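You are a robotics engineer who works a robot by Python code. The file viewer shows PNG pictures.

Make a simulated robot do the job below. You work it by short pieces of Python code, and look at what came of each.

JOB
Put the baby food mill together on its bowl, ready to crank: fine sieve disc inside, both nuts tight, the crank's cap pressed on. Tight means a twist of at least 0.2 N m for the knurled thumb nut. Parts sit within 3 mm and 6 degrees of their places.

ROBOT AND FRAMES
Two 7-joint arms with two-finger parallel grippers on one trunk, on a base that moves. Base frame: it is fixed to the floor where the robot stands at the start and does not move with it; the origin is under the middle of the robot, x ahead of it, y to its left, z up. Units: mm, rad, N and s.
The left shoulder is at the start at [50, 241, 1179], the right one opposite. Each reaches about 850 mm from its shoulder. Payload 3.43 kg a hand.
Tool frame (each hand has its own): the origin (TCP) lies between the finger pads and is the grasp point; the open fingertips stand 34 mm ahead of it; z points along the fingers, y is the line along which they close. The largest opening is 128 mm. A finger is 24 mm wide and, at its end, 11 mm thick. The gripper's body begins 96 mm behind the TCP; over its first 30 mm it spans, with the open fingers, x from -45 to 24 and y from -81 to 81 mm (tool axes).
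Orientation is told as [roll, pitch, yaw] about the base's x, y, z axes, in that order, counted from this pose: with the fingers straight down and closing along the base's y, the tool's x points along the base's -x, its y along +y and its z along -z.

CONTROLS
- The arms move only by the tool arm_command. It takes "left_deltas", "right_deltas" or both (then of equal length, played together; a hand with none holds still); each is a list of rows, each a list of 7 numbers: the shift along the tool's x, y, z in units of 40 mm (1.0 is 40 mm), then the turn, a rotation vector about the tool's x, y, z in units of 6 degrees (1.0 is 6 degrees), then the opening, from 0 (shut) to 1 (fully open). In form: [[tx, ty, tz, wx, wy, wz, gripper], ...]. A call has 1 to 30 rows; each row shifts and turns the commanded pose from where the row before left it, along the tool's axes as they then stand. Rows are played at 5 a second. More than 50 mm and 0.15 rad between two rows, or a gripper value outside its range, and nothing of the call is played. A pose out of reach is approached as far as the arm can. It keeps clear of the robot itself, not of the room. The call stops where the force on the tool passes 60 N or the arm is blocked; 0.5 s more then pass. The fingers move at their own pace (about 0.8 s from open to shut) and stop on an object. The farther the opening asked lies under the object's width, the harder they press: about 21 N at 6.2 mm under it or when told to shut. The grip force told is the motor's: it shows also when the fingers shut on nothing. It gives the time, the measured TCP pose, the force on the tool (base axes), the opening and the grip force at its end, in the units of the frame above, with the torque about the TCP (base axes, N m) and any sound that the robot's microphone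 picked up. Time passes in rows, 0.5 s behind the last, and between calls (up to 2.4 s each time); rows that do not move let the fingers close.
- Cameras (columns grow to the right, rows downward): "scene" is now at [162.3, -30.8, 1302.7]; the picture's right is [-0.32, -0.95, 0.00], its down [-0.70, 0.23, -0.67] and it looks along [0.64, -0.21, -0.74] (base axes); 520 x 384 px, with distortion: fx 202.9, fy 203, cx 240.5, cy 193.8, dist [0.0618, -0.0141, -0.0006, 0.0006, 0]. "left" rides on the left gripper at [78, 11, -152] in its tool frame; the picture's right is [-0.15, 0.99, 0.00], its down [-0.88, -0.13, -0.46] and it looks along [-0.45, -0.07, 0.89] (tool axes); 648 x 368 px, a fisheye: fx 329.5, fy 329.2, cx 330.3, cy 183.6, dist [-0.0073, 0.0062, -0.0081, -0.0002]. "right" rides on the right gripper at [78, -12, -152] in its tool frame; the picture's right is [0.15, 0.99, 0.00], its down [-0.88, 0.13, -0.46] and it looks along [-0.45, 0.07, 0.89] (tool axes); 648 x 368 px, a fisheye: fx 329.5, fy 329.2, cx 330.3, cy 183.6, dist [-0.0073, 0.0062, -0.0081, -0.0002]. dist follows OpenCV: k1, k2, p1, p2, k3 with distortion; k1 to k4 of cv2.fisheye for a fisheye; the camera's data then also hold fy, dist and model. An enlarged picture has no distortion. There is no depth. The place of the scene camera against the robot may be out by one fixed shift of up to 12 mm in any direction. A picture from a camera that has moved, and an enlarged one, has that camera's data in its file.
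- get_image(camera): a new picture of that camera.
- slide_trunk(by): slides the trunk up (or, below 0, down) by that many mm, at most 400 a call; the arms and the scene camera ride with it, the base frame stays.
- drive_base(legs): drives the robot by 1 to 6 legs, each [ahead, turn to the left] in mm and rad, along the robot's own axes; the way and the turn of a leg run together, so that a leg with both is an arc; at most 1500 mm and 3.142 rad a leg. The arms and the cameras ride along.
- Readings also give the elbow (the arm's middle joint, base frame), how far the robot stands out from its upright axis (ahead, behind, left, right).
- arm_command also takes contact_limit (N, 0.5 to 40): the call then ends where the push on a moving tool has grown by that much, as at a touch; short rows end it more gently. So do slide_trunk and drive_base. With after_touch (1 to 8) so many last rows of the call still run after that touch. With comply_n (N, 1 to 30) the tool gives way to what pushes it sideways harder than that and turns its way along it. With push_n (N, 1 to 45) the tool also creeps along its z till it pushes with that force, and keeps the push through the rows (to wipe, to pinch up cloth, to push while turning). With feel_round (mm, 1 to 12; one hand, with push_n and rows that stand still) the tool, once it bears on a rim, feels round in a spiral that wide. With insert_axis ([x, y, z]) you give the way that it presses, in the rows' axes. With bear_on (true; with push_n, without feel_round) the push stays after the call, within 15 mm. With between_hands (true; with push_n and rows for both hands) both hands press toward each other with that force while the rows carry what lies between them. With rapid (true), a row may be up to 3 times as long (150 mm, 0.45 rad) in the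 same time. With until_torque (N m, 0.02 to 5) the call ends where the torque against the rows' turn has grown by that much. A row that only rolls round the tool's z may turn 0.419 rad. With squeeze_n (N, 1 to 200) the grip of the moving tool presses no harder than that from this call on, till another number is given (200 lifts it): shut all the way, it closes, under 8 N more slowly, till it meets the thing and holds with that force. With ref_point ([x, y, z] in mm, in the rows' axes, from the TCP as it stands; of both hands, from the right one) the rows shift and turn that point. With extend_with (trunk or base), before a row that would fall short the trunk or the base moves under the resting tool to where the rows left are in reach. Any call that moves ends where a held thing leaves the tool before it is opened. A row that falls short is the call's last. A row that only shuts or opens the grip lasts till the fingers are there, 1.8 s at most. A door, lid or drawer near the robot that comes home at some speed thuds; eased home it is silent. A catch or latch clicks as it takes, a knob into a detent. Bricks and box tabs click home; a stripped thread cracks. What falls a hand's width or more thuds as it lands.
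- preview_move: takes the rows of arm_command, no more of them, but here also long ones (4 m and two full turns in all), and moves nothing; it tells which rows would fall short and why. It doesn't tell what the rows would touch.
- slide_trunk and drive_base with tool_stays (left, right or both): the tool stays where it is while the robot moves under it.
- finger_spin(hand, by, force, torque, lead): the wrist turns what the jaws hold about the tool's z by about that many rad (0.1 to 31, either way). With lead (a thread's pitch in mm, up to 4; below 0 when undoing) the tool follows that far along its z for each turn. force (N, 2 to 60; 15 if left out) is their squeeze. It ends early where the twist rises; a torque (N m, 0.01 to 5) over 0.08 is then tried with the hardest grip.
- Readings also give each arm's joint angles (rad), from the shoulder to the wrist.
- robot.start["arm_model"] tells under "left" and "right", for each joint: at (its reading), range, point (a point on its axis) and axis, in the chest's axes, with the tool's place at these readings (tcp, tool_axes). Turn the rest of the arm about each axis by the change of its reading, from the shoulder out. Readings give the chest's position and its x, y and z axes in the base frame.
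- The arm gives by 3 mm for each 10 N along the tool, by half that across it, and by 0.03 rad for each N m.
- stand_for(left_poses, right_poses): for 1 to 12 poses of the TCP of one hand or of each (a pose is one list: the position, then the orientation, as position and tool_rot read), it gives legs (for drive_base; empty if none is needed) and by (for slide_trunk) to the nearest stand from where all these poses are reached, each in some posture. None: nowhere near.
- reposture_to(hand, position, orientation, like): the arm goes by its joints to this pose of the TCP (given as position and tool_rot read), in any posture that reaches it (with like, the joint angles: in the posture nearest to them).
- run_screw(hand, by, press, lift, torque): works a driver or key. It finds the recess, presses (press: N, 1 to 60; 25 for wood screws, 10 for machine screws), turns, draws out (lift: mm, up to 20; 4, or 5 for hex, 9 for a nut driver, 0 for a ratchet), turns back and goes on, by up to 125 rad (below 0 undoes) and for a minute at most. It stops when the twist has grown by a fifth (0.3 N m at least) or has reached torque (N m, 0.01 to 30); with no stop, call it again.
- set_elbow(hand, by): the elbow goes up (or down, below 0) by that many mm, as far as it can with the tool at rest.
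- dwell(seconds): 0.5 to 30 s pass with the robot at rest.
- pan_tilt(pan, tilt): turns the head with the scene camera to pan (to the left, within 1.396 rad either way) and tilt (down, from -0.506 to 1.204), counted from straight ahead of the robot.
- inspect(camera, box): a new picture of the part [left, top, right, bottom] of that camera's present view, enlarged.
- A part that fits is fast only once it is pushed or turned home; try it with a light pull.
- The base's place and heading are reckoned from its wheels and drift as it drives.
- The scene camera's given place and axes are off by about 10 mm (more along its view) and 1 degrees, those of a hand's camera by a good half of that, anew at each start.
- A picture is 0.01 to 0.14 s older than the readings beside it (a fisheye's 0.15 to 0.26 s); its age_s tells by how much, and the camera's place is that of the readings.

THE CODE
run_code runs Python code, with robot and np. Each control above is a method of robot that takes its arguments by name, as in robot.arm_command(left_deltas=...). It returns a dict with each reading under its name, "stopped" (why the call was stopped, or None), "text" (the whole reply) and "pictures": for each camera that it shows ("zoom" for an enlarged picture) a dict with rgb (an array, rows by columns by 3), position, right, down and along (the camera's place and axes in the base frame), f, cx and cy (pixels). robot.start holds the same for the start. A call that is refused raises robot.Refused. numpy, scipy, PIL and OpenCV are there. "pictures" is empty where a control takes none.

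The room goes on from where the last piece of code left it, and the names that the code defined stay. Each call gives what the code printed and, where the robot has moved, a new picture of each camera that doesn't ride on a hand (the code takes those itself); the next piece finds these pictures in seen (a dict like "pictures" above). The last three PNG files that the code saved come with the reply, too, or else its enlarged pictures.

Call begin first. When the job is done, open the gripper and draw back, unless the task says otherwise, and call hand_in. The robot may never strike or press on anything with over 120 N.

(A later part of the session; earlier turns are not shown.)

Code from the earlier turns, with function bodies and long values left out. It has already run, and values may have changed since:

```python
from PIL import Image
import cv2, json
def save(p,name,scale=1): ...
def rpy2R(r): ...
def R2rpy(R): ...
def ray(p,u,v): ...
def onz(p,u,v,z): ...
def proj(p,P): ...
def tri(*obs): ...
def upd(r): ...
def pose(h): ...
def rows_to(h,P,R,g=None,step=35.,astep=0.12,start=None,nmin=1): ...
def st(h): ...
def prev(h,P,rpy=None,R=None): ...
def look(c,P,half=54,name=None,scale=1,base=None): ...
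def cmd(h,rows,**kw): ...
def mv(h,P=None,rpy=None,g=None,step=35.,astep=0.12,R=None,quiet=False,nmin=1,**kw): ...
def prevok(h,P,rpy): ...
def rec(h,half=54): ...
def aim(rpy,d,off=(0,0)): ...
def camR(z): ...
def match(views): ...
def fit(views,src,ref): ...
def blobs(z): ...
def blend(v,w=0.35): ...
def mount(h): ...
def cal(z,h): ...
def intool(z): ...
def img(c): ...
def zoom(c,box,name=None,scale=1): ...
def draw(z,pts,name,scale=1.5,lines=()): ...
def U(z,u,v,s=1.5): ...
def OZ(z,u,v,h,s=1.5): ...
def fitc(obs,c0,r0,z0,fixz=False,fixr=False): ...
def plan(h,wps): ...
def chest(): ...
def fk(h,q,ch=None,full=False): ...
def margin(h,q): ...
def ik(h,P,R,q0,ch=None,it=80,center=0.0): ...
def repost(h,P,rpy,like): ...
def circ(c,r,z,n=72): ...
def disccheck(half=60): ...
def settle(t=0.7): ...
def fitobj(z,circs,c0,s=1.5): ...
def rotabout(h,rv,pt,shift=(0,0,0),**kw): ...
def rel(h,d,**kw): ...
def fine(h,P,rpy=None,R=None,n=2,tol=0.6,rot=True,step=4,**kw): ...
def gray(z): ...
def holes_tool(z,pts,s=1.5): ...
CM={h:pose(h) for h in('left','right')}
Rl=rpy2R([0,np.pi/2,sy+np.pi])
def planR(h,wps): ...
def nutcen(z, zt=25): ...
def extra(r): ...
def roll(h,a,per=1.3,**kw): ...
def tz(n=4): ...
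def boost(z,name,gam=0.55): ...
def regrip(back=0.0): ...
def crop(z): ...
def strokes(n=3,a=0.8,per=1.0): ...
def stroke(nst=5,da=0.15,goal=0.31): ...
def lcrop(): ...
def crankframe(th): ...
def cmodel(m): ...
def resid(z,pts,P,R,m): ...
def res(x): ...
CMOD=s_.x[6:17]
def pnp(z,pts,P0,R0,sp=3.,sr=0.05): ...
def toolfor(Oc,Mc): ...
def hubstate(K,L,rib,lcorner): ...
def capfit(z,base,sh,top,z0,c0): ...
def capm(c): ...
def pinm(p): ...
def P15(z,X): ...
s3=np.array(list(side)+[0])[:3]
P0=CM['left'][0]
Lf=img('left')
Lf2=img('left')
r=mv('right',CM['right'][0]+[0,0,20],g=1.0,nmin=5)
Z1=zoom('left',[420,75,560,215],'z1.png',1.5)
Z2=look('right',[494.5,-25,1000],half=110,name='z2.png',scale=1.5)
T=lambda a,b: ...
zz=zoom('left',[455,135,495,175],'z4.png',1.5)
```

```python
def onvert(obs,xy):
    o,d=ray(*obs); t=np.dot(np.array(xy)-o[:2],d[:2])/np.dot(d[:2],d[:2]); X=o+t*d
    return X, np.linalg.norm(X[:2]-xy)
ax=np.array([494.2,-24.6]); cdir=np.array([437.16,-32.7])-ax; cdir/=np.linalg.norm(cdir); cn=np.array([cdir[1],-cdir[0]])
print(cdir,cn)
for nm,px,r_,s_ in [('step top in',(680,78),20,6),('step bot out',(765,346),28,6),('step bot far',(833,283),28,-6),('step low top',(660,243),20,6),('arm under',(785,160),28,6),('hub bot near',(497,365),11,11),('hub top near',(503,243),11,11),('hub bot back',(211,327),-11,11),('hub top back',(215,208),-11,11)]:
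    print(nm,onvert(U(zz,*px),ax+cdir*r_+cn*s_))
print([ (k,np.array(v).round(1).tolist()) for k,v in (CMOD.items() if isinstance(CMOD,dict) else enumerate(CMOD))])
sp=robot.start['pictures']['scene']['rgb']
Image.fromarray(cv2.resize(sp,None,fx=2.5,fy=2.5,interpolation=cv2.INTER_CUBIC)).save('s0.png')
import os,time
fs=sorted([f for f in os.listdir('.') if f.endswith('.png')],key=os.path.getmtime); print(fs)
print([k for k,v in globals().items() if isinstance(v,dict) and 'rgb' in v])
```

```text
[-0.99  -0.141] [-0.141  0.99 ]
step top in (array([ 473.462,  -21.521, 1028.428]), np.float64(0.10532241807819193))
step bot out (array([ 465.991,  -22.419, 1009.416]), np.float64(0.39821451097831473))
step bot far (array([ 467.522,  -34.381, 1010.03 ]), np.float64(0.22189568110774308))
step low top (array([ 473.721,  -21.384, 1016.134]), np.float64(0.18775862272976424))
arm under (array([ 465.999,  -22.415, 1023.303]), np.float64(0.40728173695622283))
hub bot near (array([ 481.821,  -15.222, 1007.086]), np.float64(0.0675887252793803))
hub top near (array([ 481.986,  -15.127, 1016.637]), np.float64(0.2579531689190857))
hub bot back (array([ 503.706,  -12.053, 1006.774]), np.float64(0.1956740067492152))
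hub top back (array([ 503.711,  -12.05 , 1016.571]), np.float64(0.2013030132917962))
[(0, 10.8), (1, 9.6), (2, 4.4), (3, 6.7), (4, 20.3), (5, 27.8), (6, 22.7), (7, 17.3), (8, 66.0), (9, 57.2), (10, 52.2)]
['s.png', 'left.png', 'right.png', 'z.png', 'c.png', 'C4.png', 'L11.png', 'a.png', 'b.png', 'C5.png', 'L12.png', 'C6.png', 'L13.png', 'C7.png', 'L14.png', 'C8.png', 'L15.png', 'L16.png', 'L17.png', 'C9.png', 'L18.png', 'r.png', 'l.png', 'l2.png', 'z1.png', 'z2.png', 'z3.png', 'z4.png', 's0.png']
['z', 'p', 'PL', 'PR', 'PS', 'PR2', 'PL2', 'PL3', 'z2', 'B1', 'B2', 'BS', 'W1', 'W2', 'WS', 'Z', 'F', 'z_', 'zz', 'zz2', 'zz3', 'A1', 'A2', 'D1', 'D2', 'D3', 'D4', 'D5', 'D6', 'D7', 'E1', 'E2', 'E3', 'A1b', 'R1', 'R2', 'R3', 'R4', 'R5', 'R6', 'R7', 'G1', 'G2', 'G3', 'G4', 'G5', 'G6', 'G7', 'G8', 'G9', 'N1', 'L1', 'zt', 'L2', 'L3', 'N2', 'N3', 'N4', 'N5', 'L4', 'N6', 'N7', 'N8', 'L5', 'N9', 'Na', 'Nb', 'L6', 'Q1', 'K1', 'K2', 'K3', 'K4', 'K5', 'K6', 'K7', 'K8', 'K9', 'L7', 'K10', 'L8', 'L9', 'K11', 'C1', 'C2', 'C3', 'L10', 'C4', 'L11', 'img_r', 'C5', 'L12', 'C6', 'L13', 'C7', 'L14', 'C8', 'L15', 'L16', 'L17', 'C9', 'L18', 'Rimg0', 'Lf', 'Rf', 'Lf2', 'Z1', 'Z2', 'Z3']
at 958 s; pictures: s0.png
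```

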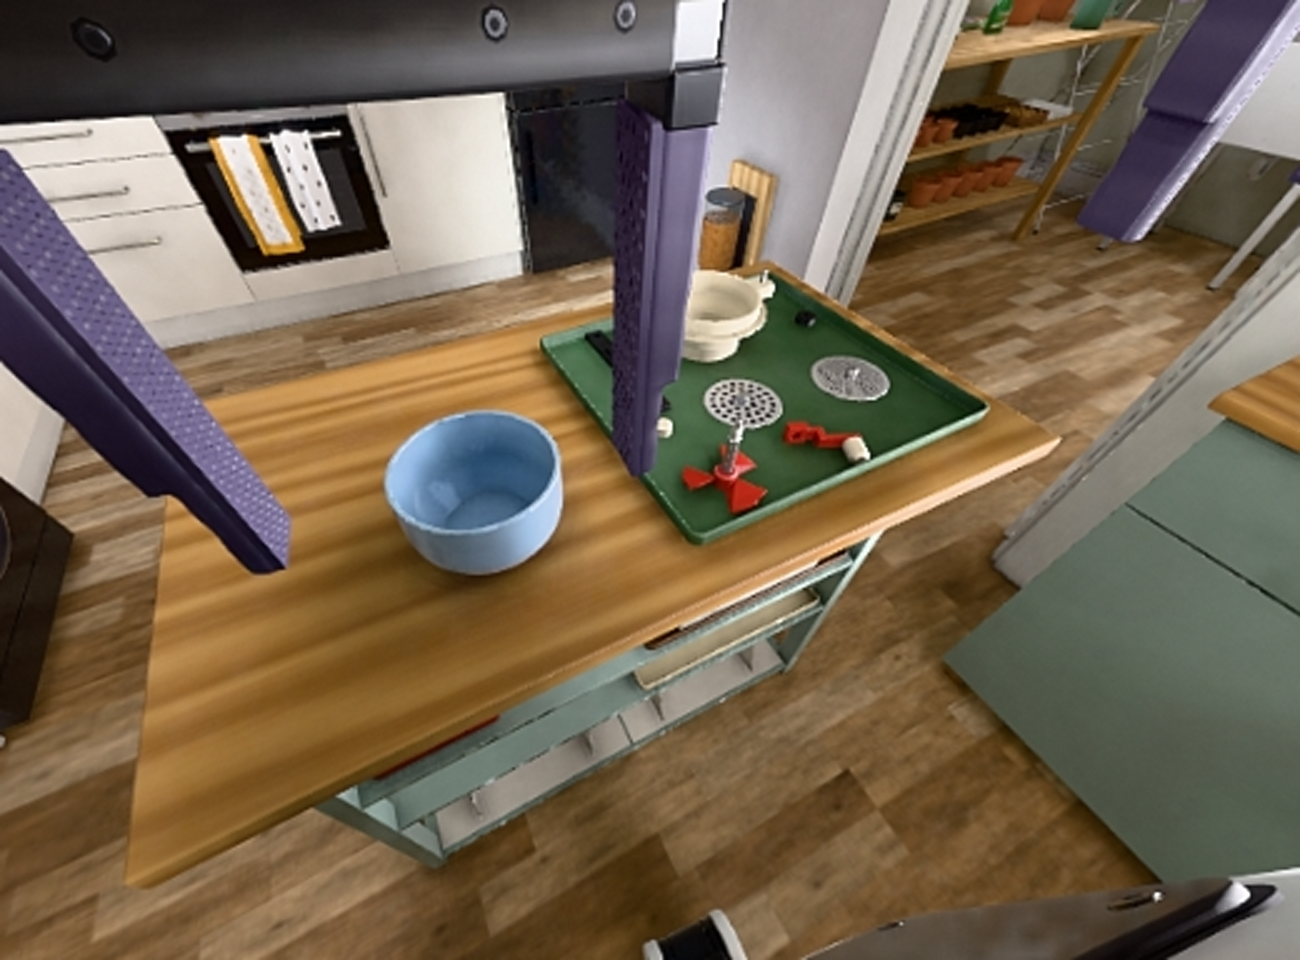

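```python
def sheet(names,fn,sz=430,cols=3):
    ims=[]
    for n in names:
        a=globals()[n]['rgb']; h,w=a.shape[:2]; s=sz/max(h,w)
        b=cv2.resize(a,(int(w*s),int(h*s)),interpolation=cv2.INTER_AREA); c=np.zeros((sz,sz,3),np.uint8); c[:b.shape[0],:b.shape[1]]=b
        c=(255*(c/255.)**0.7).astype(np.uint8)
        cv2.putText(c,n,(5,25),cv2.FONT_HERSHEY_SIMPLEX,0.8,(255,255,0),2); ims.append(c)
    while len(ims)%cols: ims.append(np.zeros((sz,sz,3),np.uint8))
    Image.fromarray(np.vstack([np.hstack(ims[i:i+cols]) for i in range(0,len(ims),cols)])).save(fn)
sheet(['G1','G2','G3','G4','G5','G6','G7','G8','G9'],'sh1.png')
sheet(['B1','B2','BS','W1','W2','WS','PR2','PL2','PL3'],'sh2.png')
```

```text
at 958 s; pictures: sh1.png, sh2.png
```

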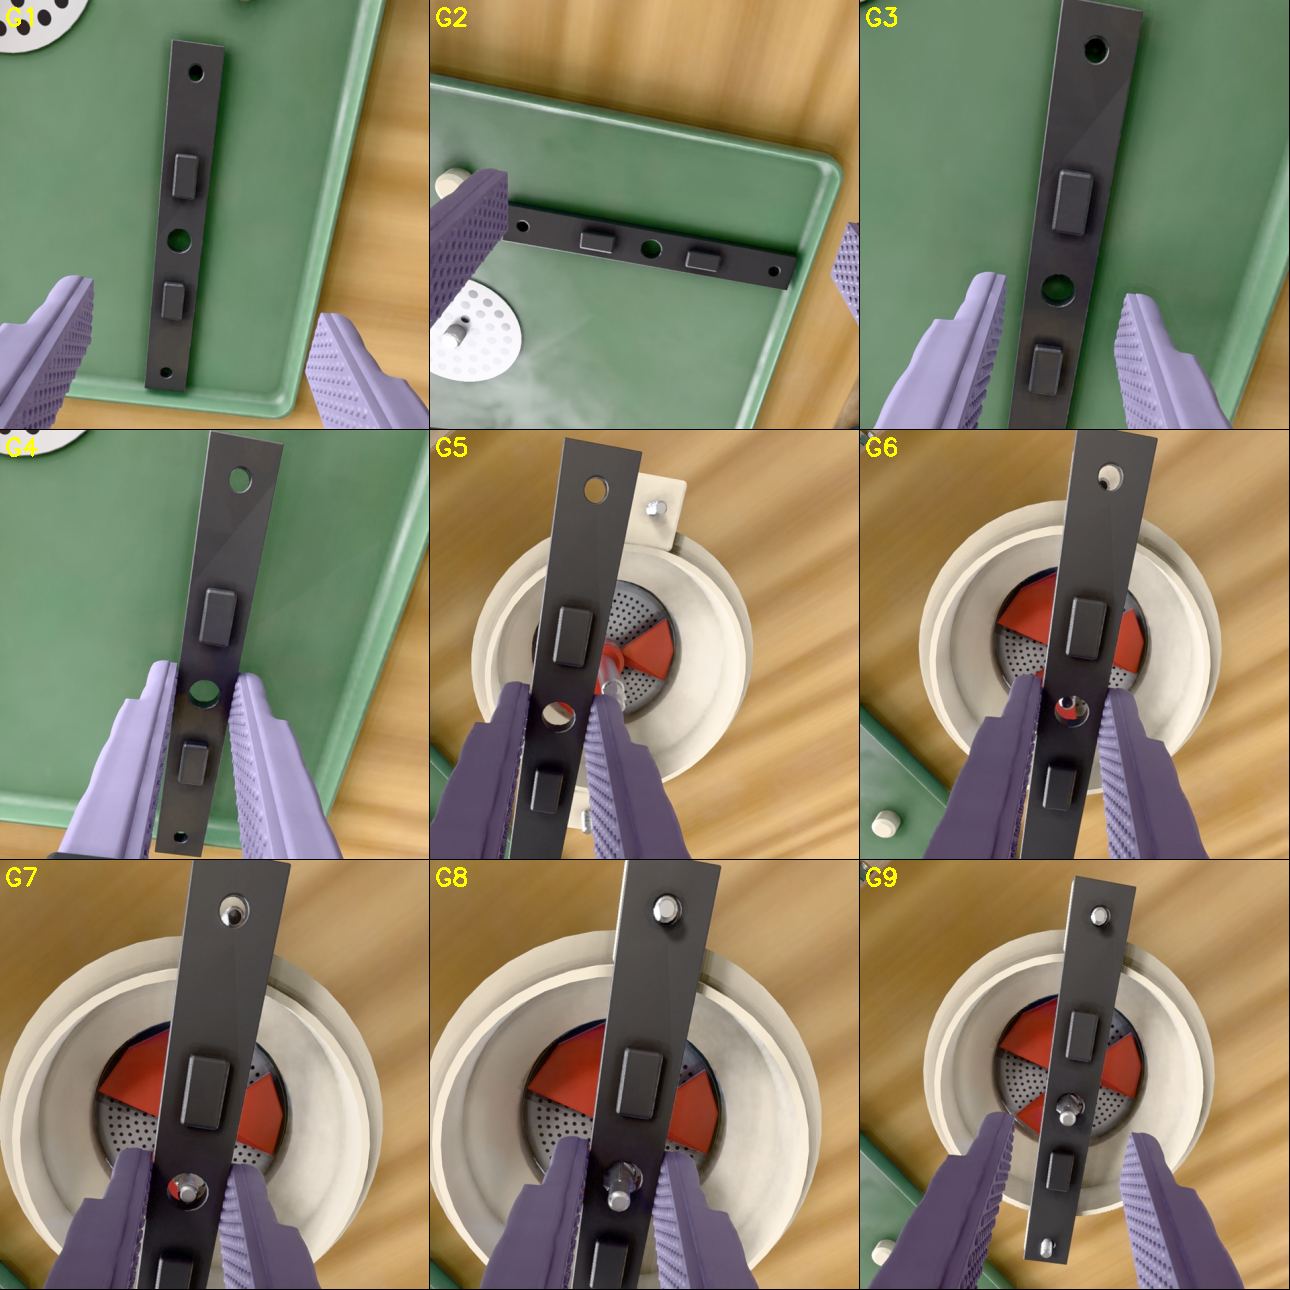

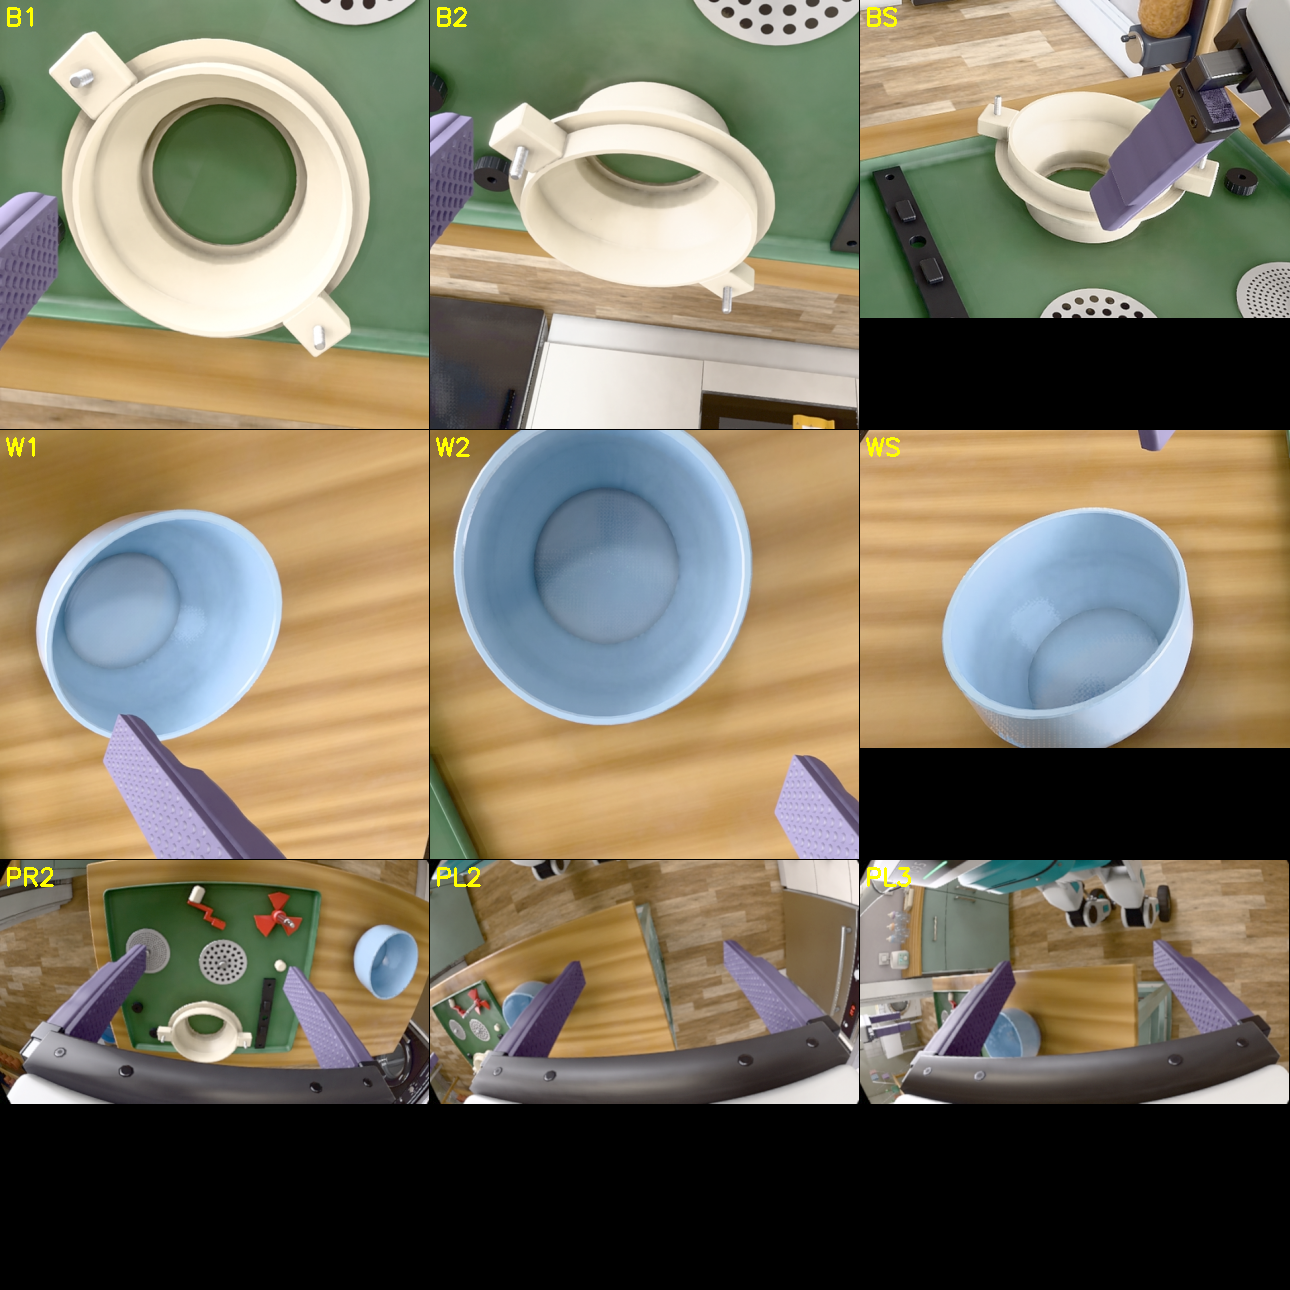

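```python
def crop(n,cx,cy,hw,sz=430):
    a=globals()[n]['rgb']; h,w=a.shape[:2]; s=max(h,w)/430
    x,y,r=int(cx*s),int(cy*s),int(hw*s)
    b=a[max(0,y-r):y+r,max(0,x-r):x+r]
    b=cv2.resize(b,(sz,sz),interpolation=cv2.INTER_CUBIC); b=(255*(b/255.)**0.55).astype(np.uint8)
    cv2.putText(b,n,(5,25),cv2.FONT_HERSHEY_SIMPLEX,0.8,(255,255,0),2); return b
ims=[crop('G3',236,50,32),crop('G3',198,290,32),crop('G4',240,50,32),crop('G4',204,264,32),crop('G5',166,60,32),crop('G5',128,286,32),crop('G7',233,50,32),crop('G8',237,50,32),crop('G2',221,248,32)]
Image.fromarray(np.vstack([np.hstack(ims[i:i+3]) for i in range(0,9,3)])).save('sh3.png')
```

```text
at 958 s; pictures: sh3.png
```

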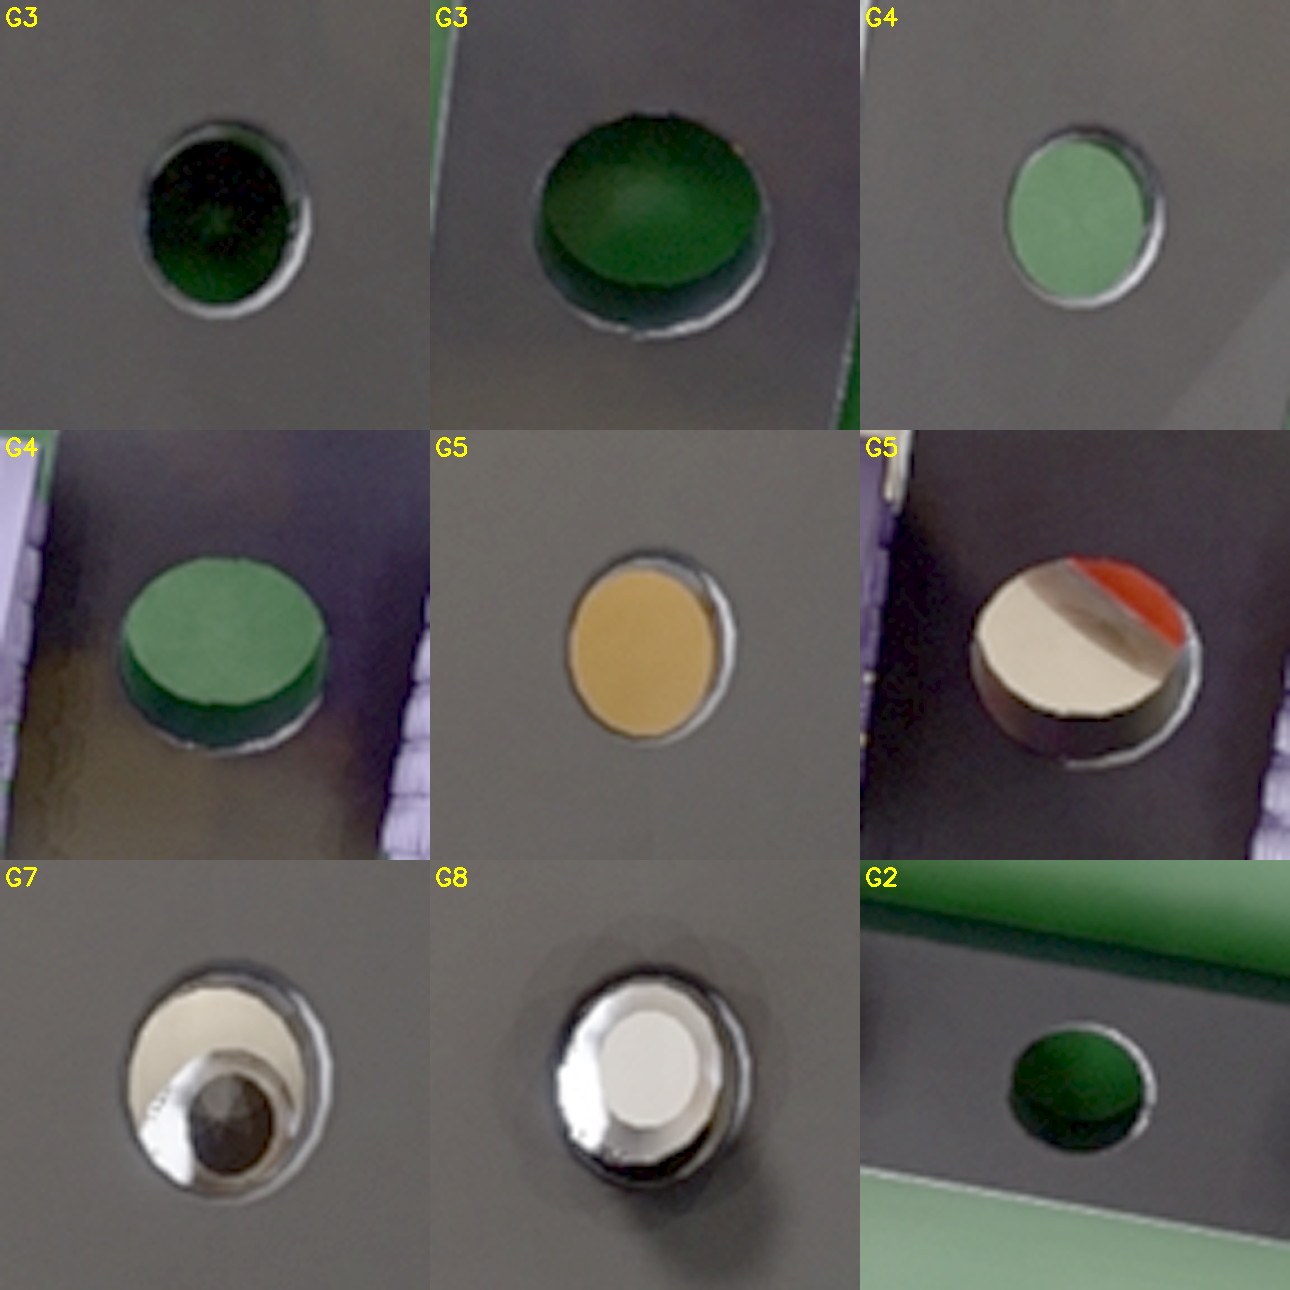

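```python
KN=np.array([437.2,-32.7]); a0=np.arctan2(*(KN-ax)[::-1])%(2*np.pi); rk=np.linalg.norm(KN-ax); print(np.degrees(a0),rk)
def kp(a,z): return np.array([ax[0]+rk*np.cos(a),ax[1]+rk*np.sin(a),z]), [0,0,a-np.pi]
print(plan('right',[kp(a0,1150),kp(a0,1076)]+[kp(a0-np.radians(d),1076) for d in (20,40,60,80)]+[kp(a0-np.radians(80),1150)]))
P,rp=kp(a0,1150)
r=mv('right',P,rp,g=0.28,step=12,nmin=5); 
P,rp=kp(a0,1105)
r=mv('right',P,rp,step=8); settle(0.8)
T1=look('right',[KN[0],KN[1],1058],half=70,name='t1.png',scale=1.5)
T2=zoom('left',[450,40,590,180],'t2.png',1.5)
```

```text
188.087879974538 57.572649756633574
every row is in reach
right t 959.6 pos [439.7, -32.1, 1147.5] rot [0.003, 0.0, 0.138] F [0.5, -0.4, 0.2] T [-0.01, 0.0, 0.0] open 36.3 gf 0.1 stop None
right t 961.2 pos [438.9, -32.9, 1104.7] rot [0.002, 0.001, 0.137] F [0.2, -0.2, 0.1] T [0.04, 0.02, 0.0] open 36.3 gf 0.0 stop None
at 962 s; pictures: scene, t1.png, t2.png
```

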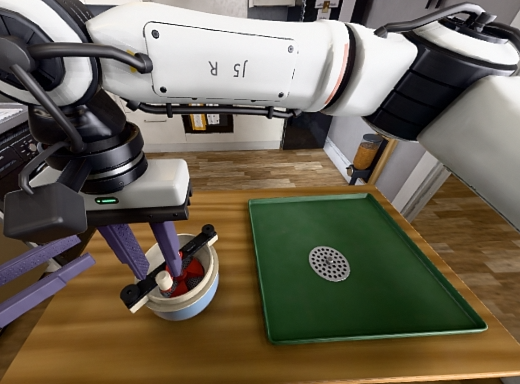

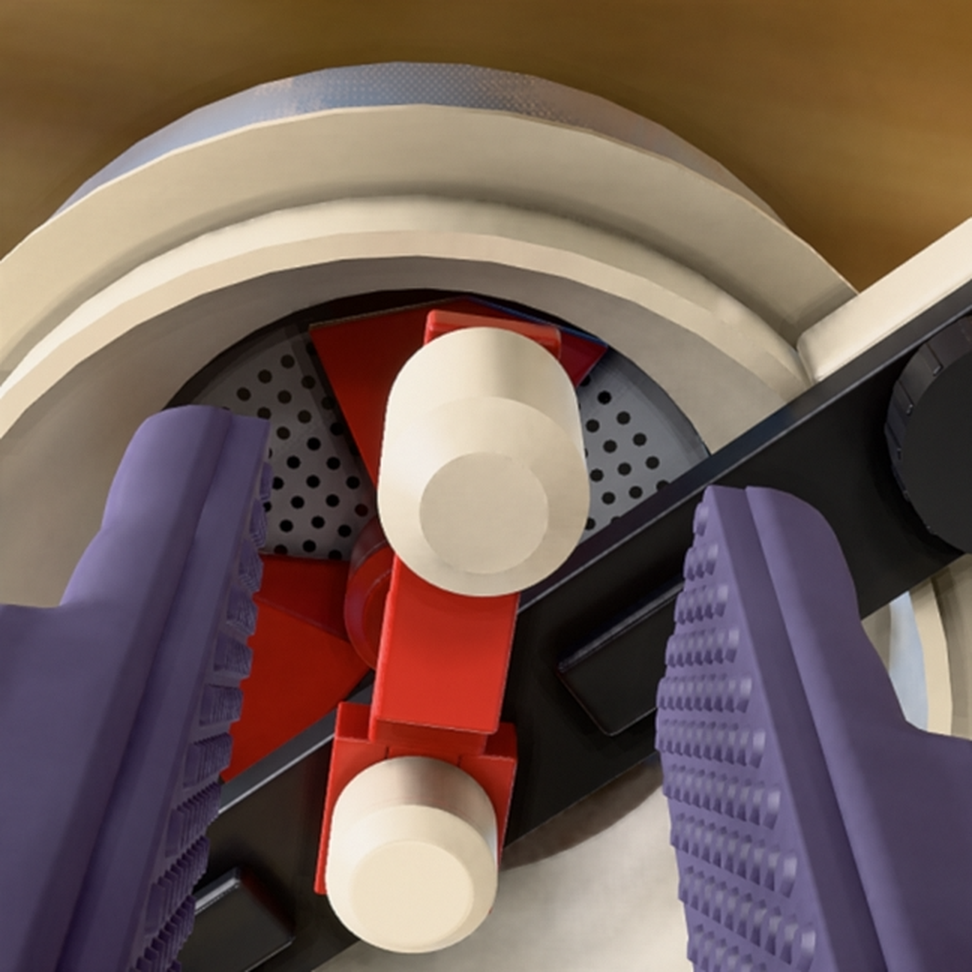

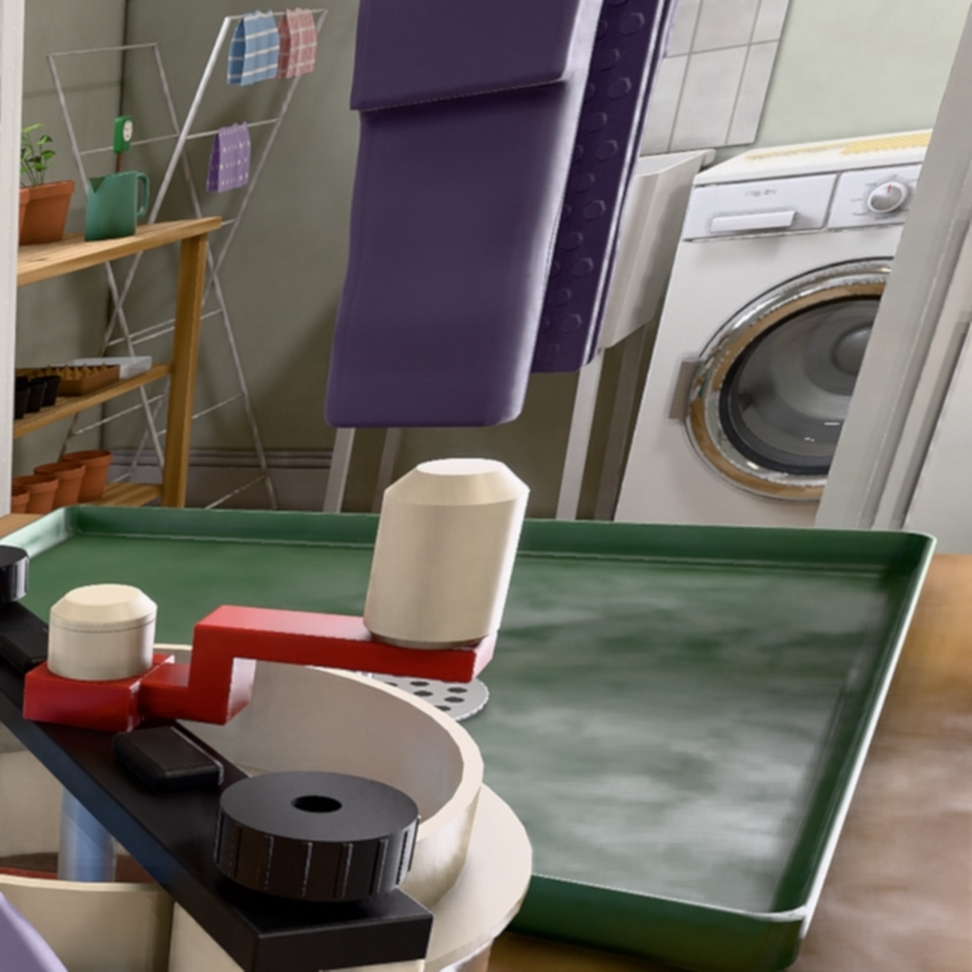

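```python
P,rp=kp(a0,1074)
r=mv('right',P,rp,step=4,contact_limit=4)
def turnto(d0,d1,inc=2.0):
    n=int(np.ceil(abs(d1-d0)/inc)); rows=[]; cur=CM['right']
    for d in np.linspace(d0,d1,n+1)[1:]:
        P,rp=kp(a0-np.radians(d),1074); Rn=rpy2R(rp)
        rows+=rows_to('right',P,Rn,None,35.,0.12,nmin=1,start=cur); cur=(P,Rn)
    r=cmd('right',rows,contact_limit=4); st('right'); print(extra(r)); return r
tb=[440,95,540,195]
if not r['stopped']:
    r=turnto(0,22); settle(0.8)
T3=look('right',[470,-15,1010],half=70,name='t3.png',scale=1.5)
T4=zoom('left',tb,'t4.png',1.5)
```

```text
right t 963.9 pos [438.1, -32.7, 1072.8] rot [0.002, 0.003, 0.137] F [0.6, -0.2, 0.5] T [0.0, 0.03, 0.03] open 36.3 gf 0.0 stop None
right t 966.5 pos [439.0, -10.9, 1071.6] rot [-0.004, 0.0, -0.244] F [-1.2, 0.1, 0.6] T [-0.02, 0.05, 0.0] open 36.3 gf 0.3 stop None
at 967 s; pictures: scene, t3.png, t4.png
```

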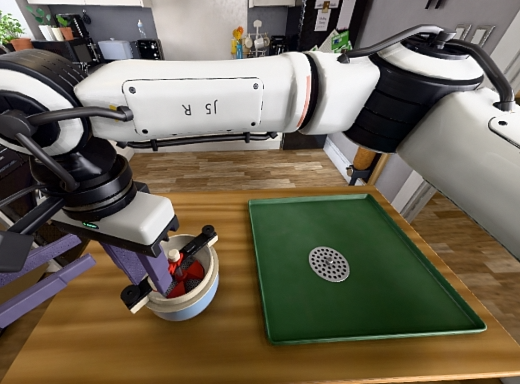

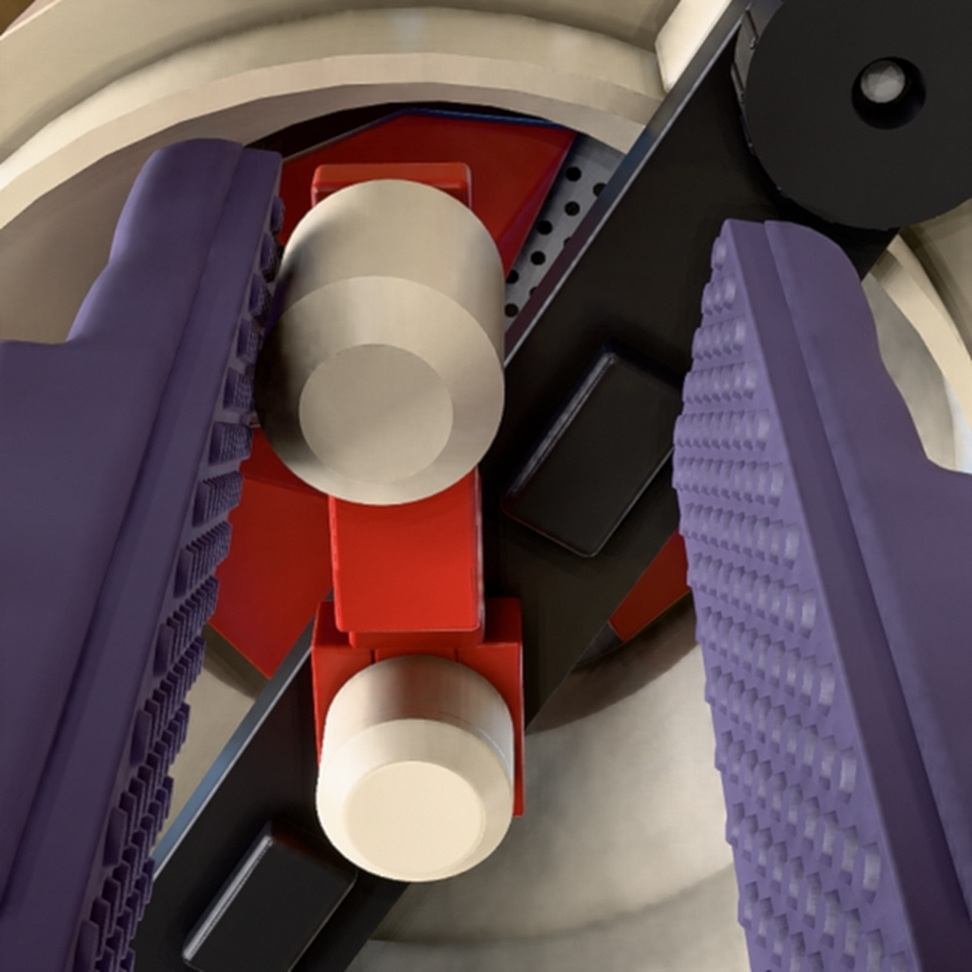

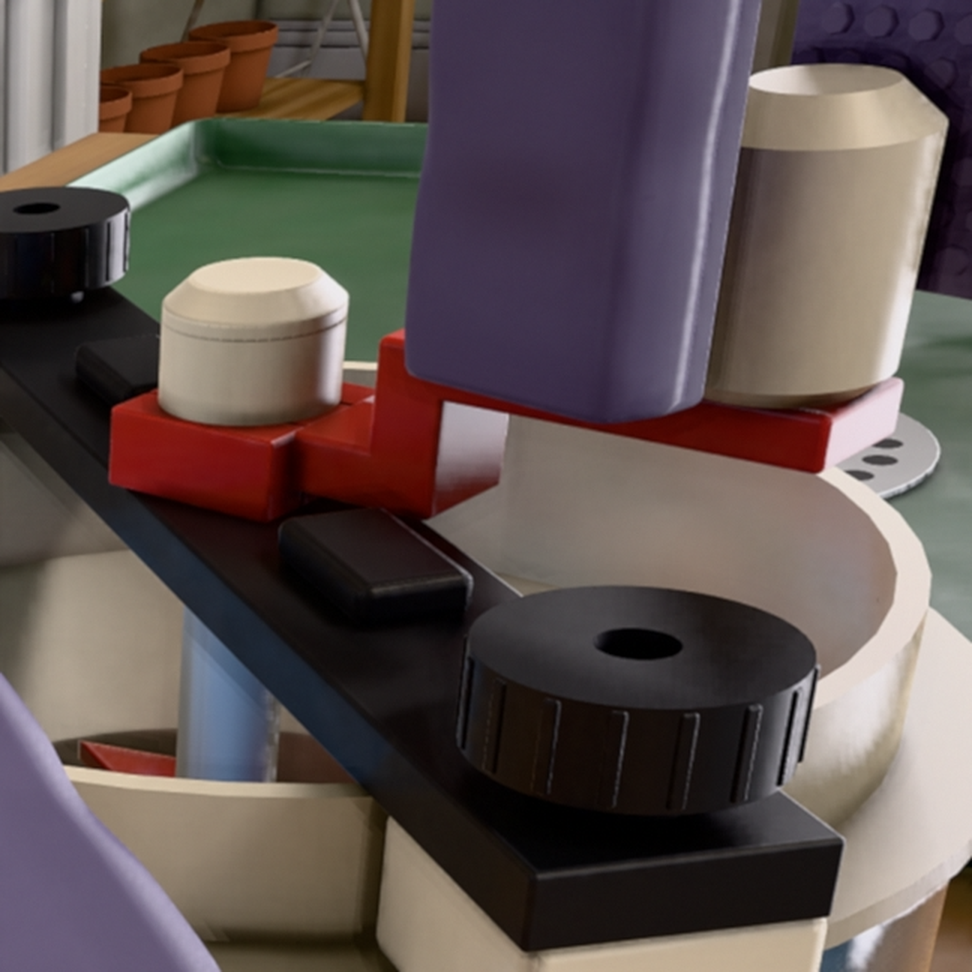

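```python
r=turnto(22,36,inc=1.0); settle(0.8)
T5=look('right',[470,-10,1010],half=70,name='t5.png',scale=1.5)
T6=zoom('left',tb,'t6.png',1.5)
```

```text
right t 970.4 pos [442.5, 1.1, 1073.2] rot [-0.001, 0.003, -0.489] F [-2.5, -1.0, 1.1] T [-0.09, 0.07, -0.02] open 36.6 gf 1.4 stop None
at 971 s; pictures: scene, t5.png, t6.png
```

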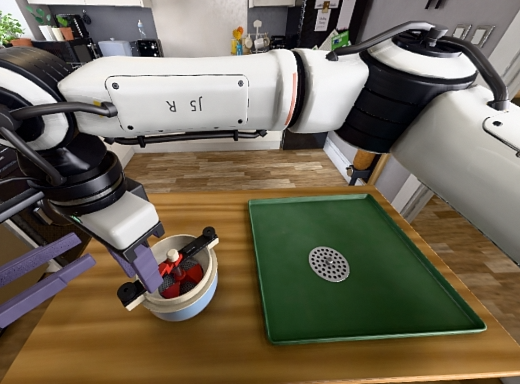

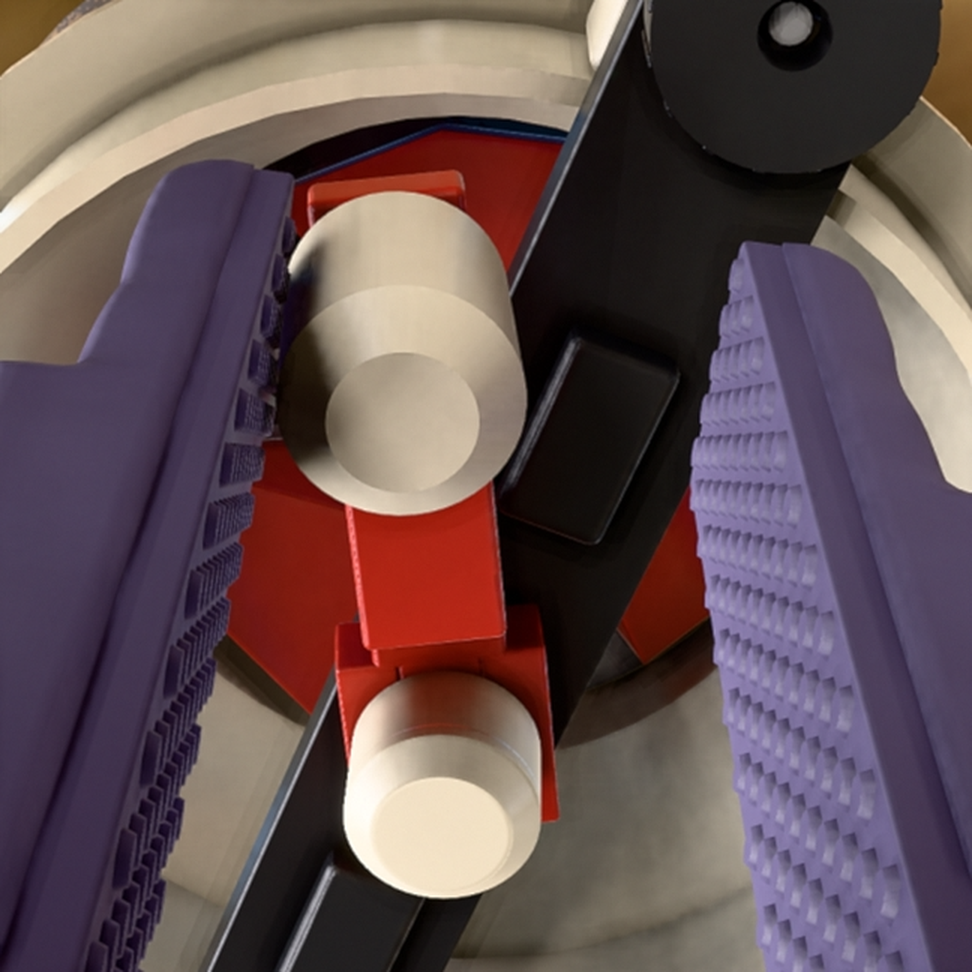

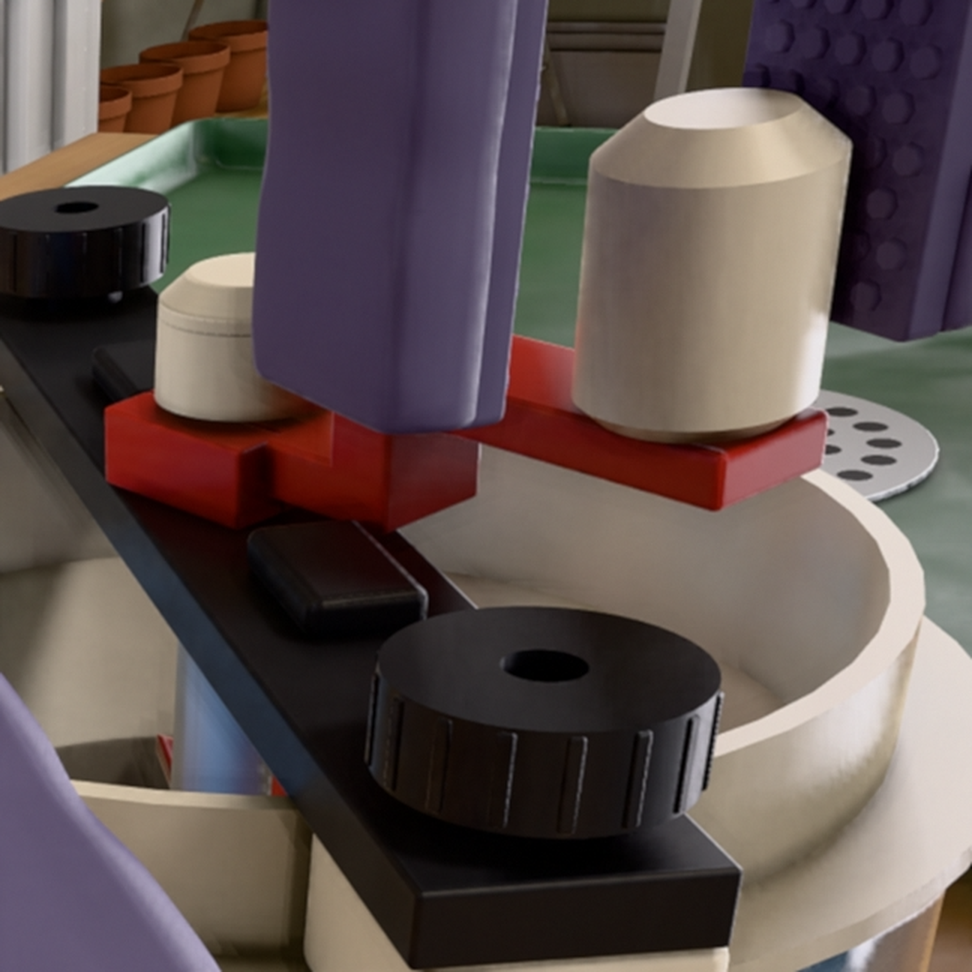

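```python
r=turnto(36,27,inc=1.5); settle(1.0)
T7=look('right',[470,-10,1010],half=70,name='t7.png',scale=1.5)
T8=zoom('left',tb,'t8.png',1.5)
T9=zoom('left',[468,138,498,168],'t9.png',1.5)
```

```text
right t 972.8 pos [440.4, -6.4, 1071.3] rot [0.001, 0.004, -0.336] F [0.5, -0.4, -0.6] T [-0.01, 0.03, 0.0] open 36.0 gf 0.1 stop None
at 974 s; pictures: scene, t7.png, t8.png, t9.png
```

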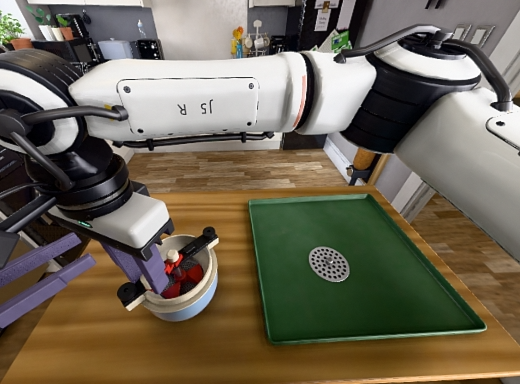

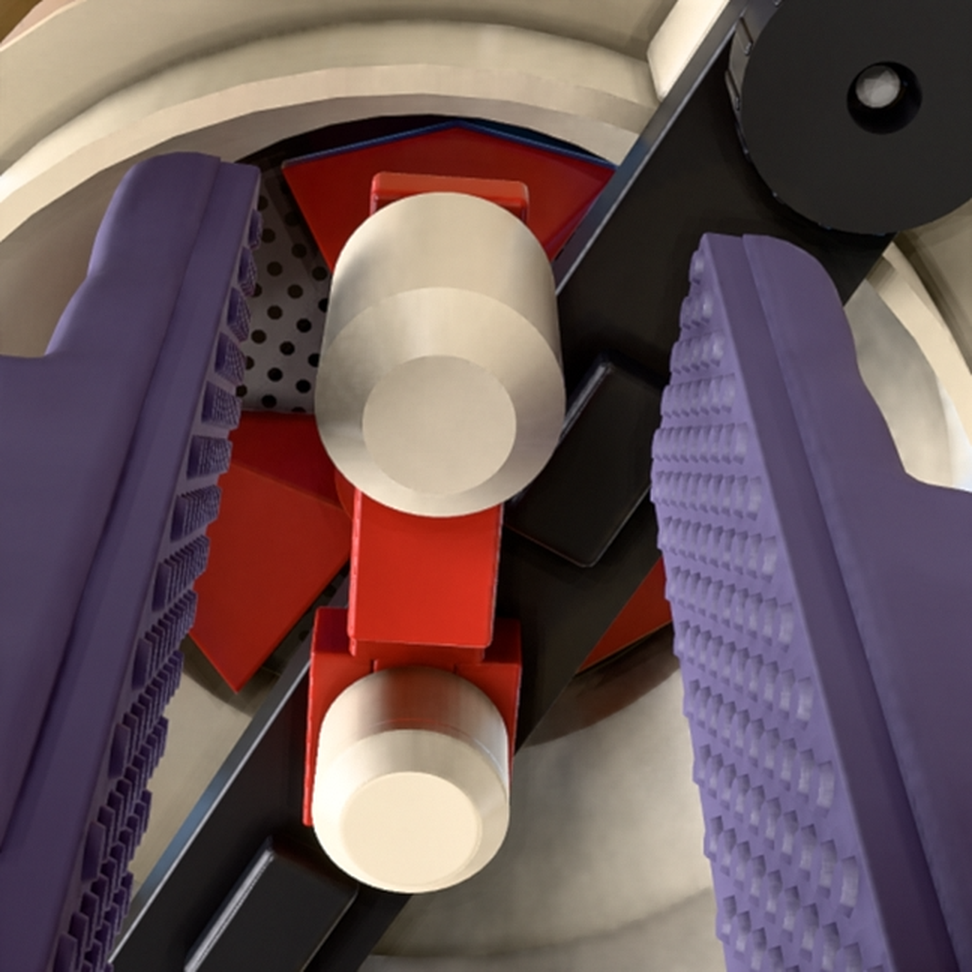

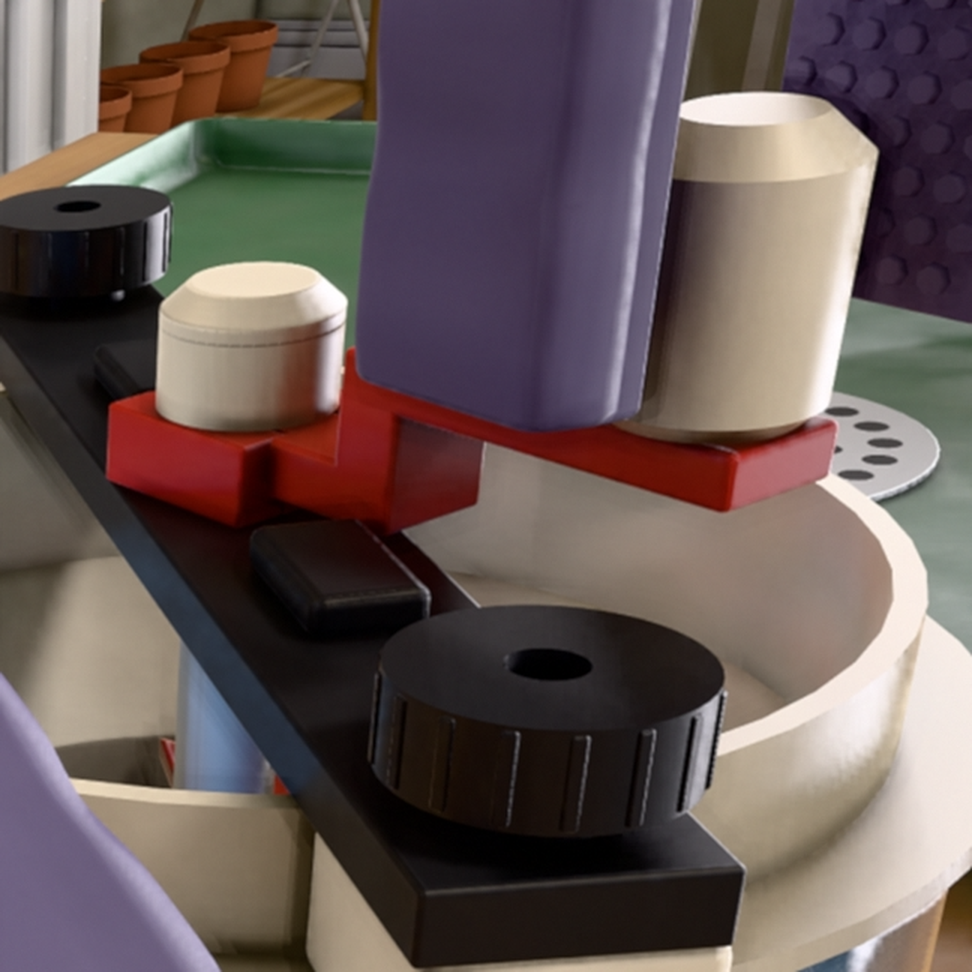

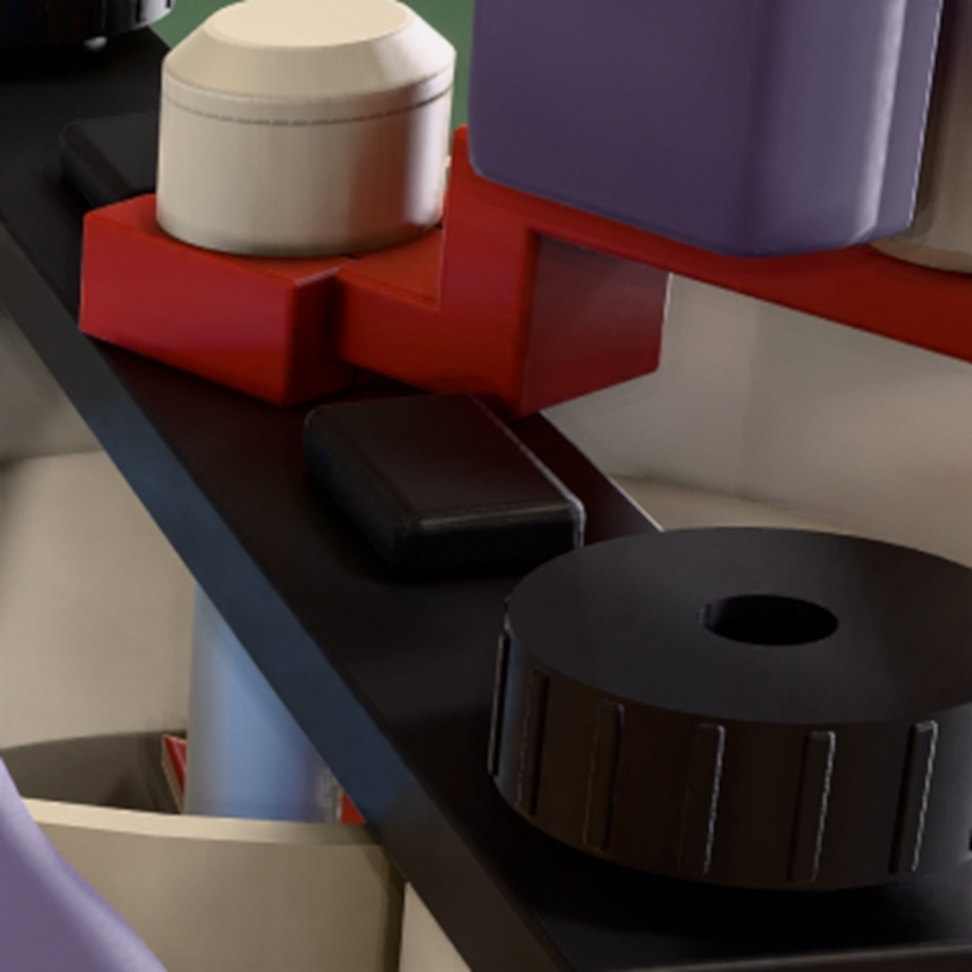

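```python
print(plan('right',[kp(a0-np.radians(d),1074) for d in (15,0,-7)]+[kp(a0,1150)]))
r=turnto(27,-7,inc=2.0)
r=turnto(-7,0,inc=2.0)
r=rel('right',[0,0,45],step=6,contact_limit=4); settle(1.0)
TA=zoom('left',[420,75,560,215],'ta.png',1.5)
r=mv('right',[493.8,-25.1,1158],[0,0,-0.07],g=1.0,step=12,nmin=5); settle(1.0)
TB=look('right',[494.5,-25,1000],half=110,name='tb.png',scale=1.5)
TC=zoom('scene',[110,215,230,335],'tc.png',2)
```

```text
every row is in reach
right t 977.7 pos [439.2, -38.6, 1072.4] rot [0.002, 0.001, 0.263] F [0.5, 0.7, 0.6] T [0.02, 0.01, -0.01] open 36.0 gf 0.1 stop None

right t 979.0 pos [437.9, -33.0, 1072.9] rot [0.001, 0.002, 0.138] F [-0.1, 0.3, -0.4] T [0.01, -0.01, 0.02] open 36.0 gf 0.1 stop None

right t 981.2 pos [437.7, -33.4, 1116.7] rot [0.001, 0.002, 0.138] F [0.1, 1.3, 0.5] T [-0.02, 0.0, 0.01] open 36.0 gf 0.1 stop None
right t 983.9 pos [491.7, -24.4, 1156.3] rot [0.003, 0.003, -0.075] F [0.7, 0.6, -0.4] T [0.02, 0.03, 0.02] open 127.5 gf 0.0 stop None
at 985 s; pictures: scene, ta.png, tb.png, tc.png
```

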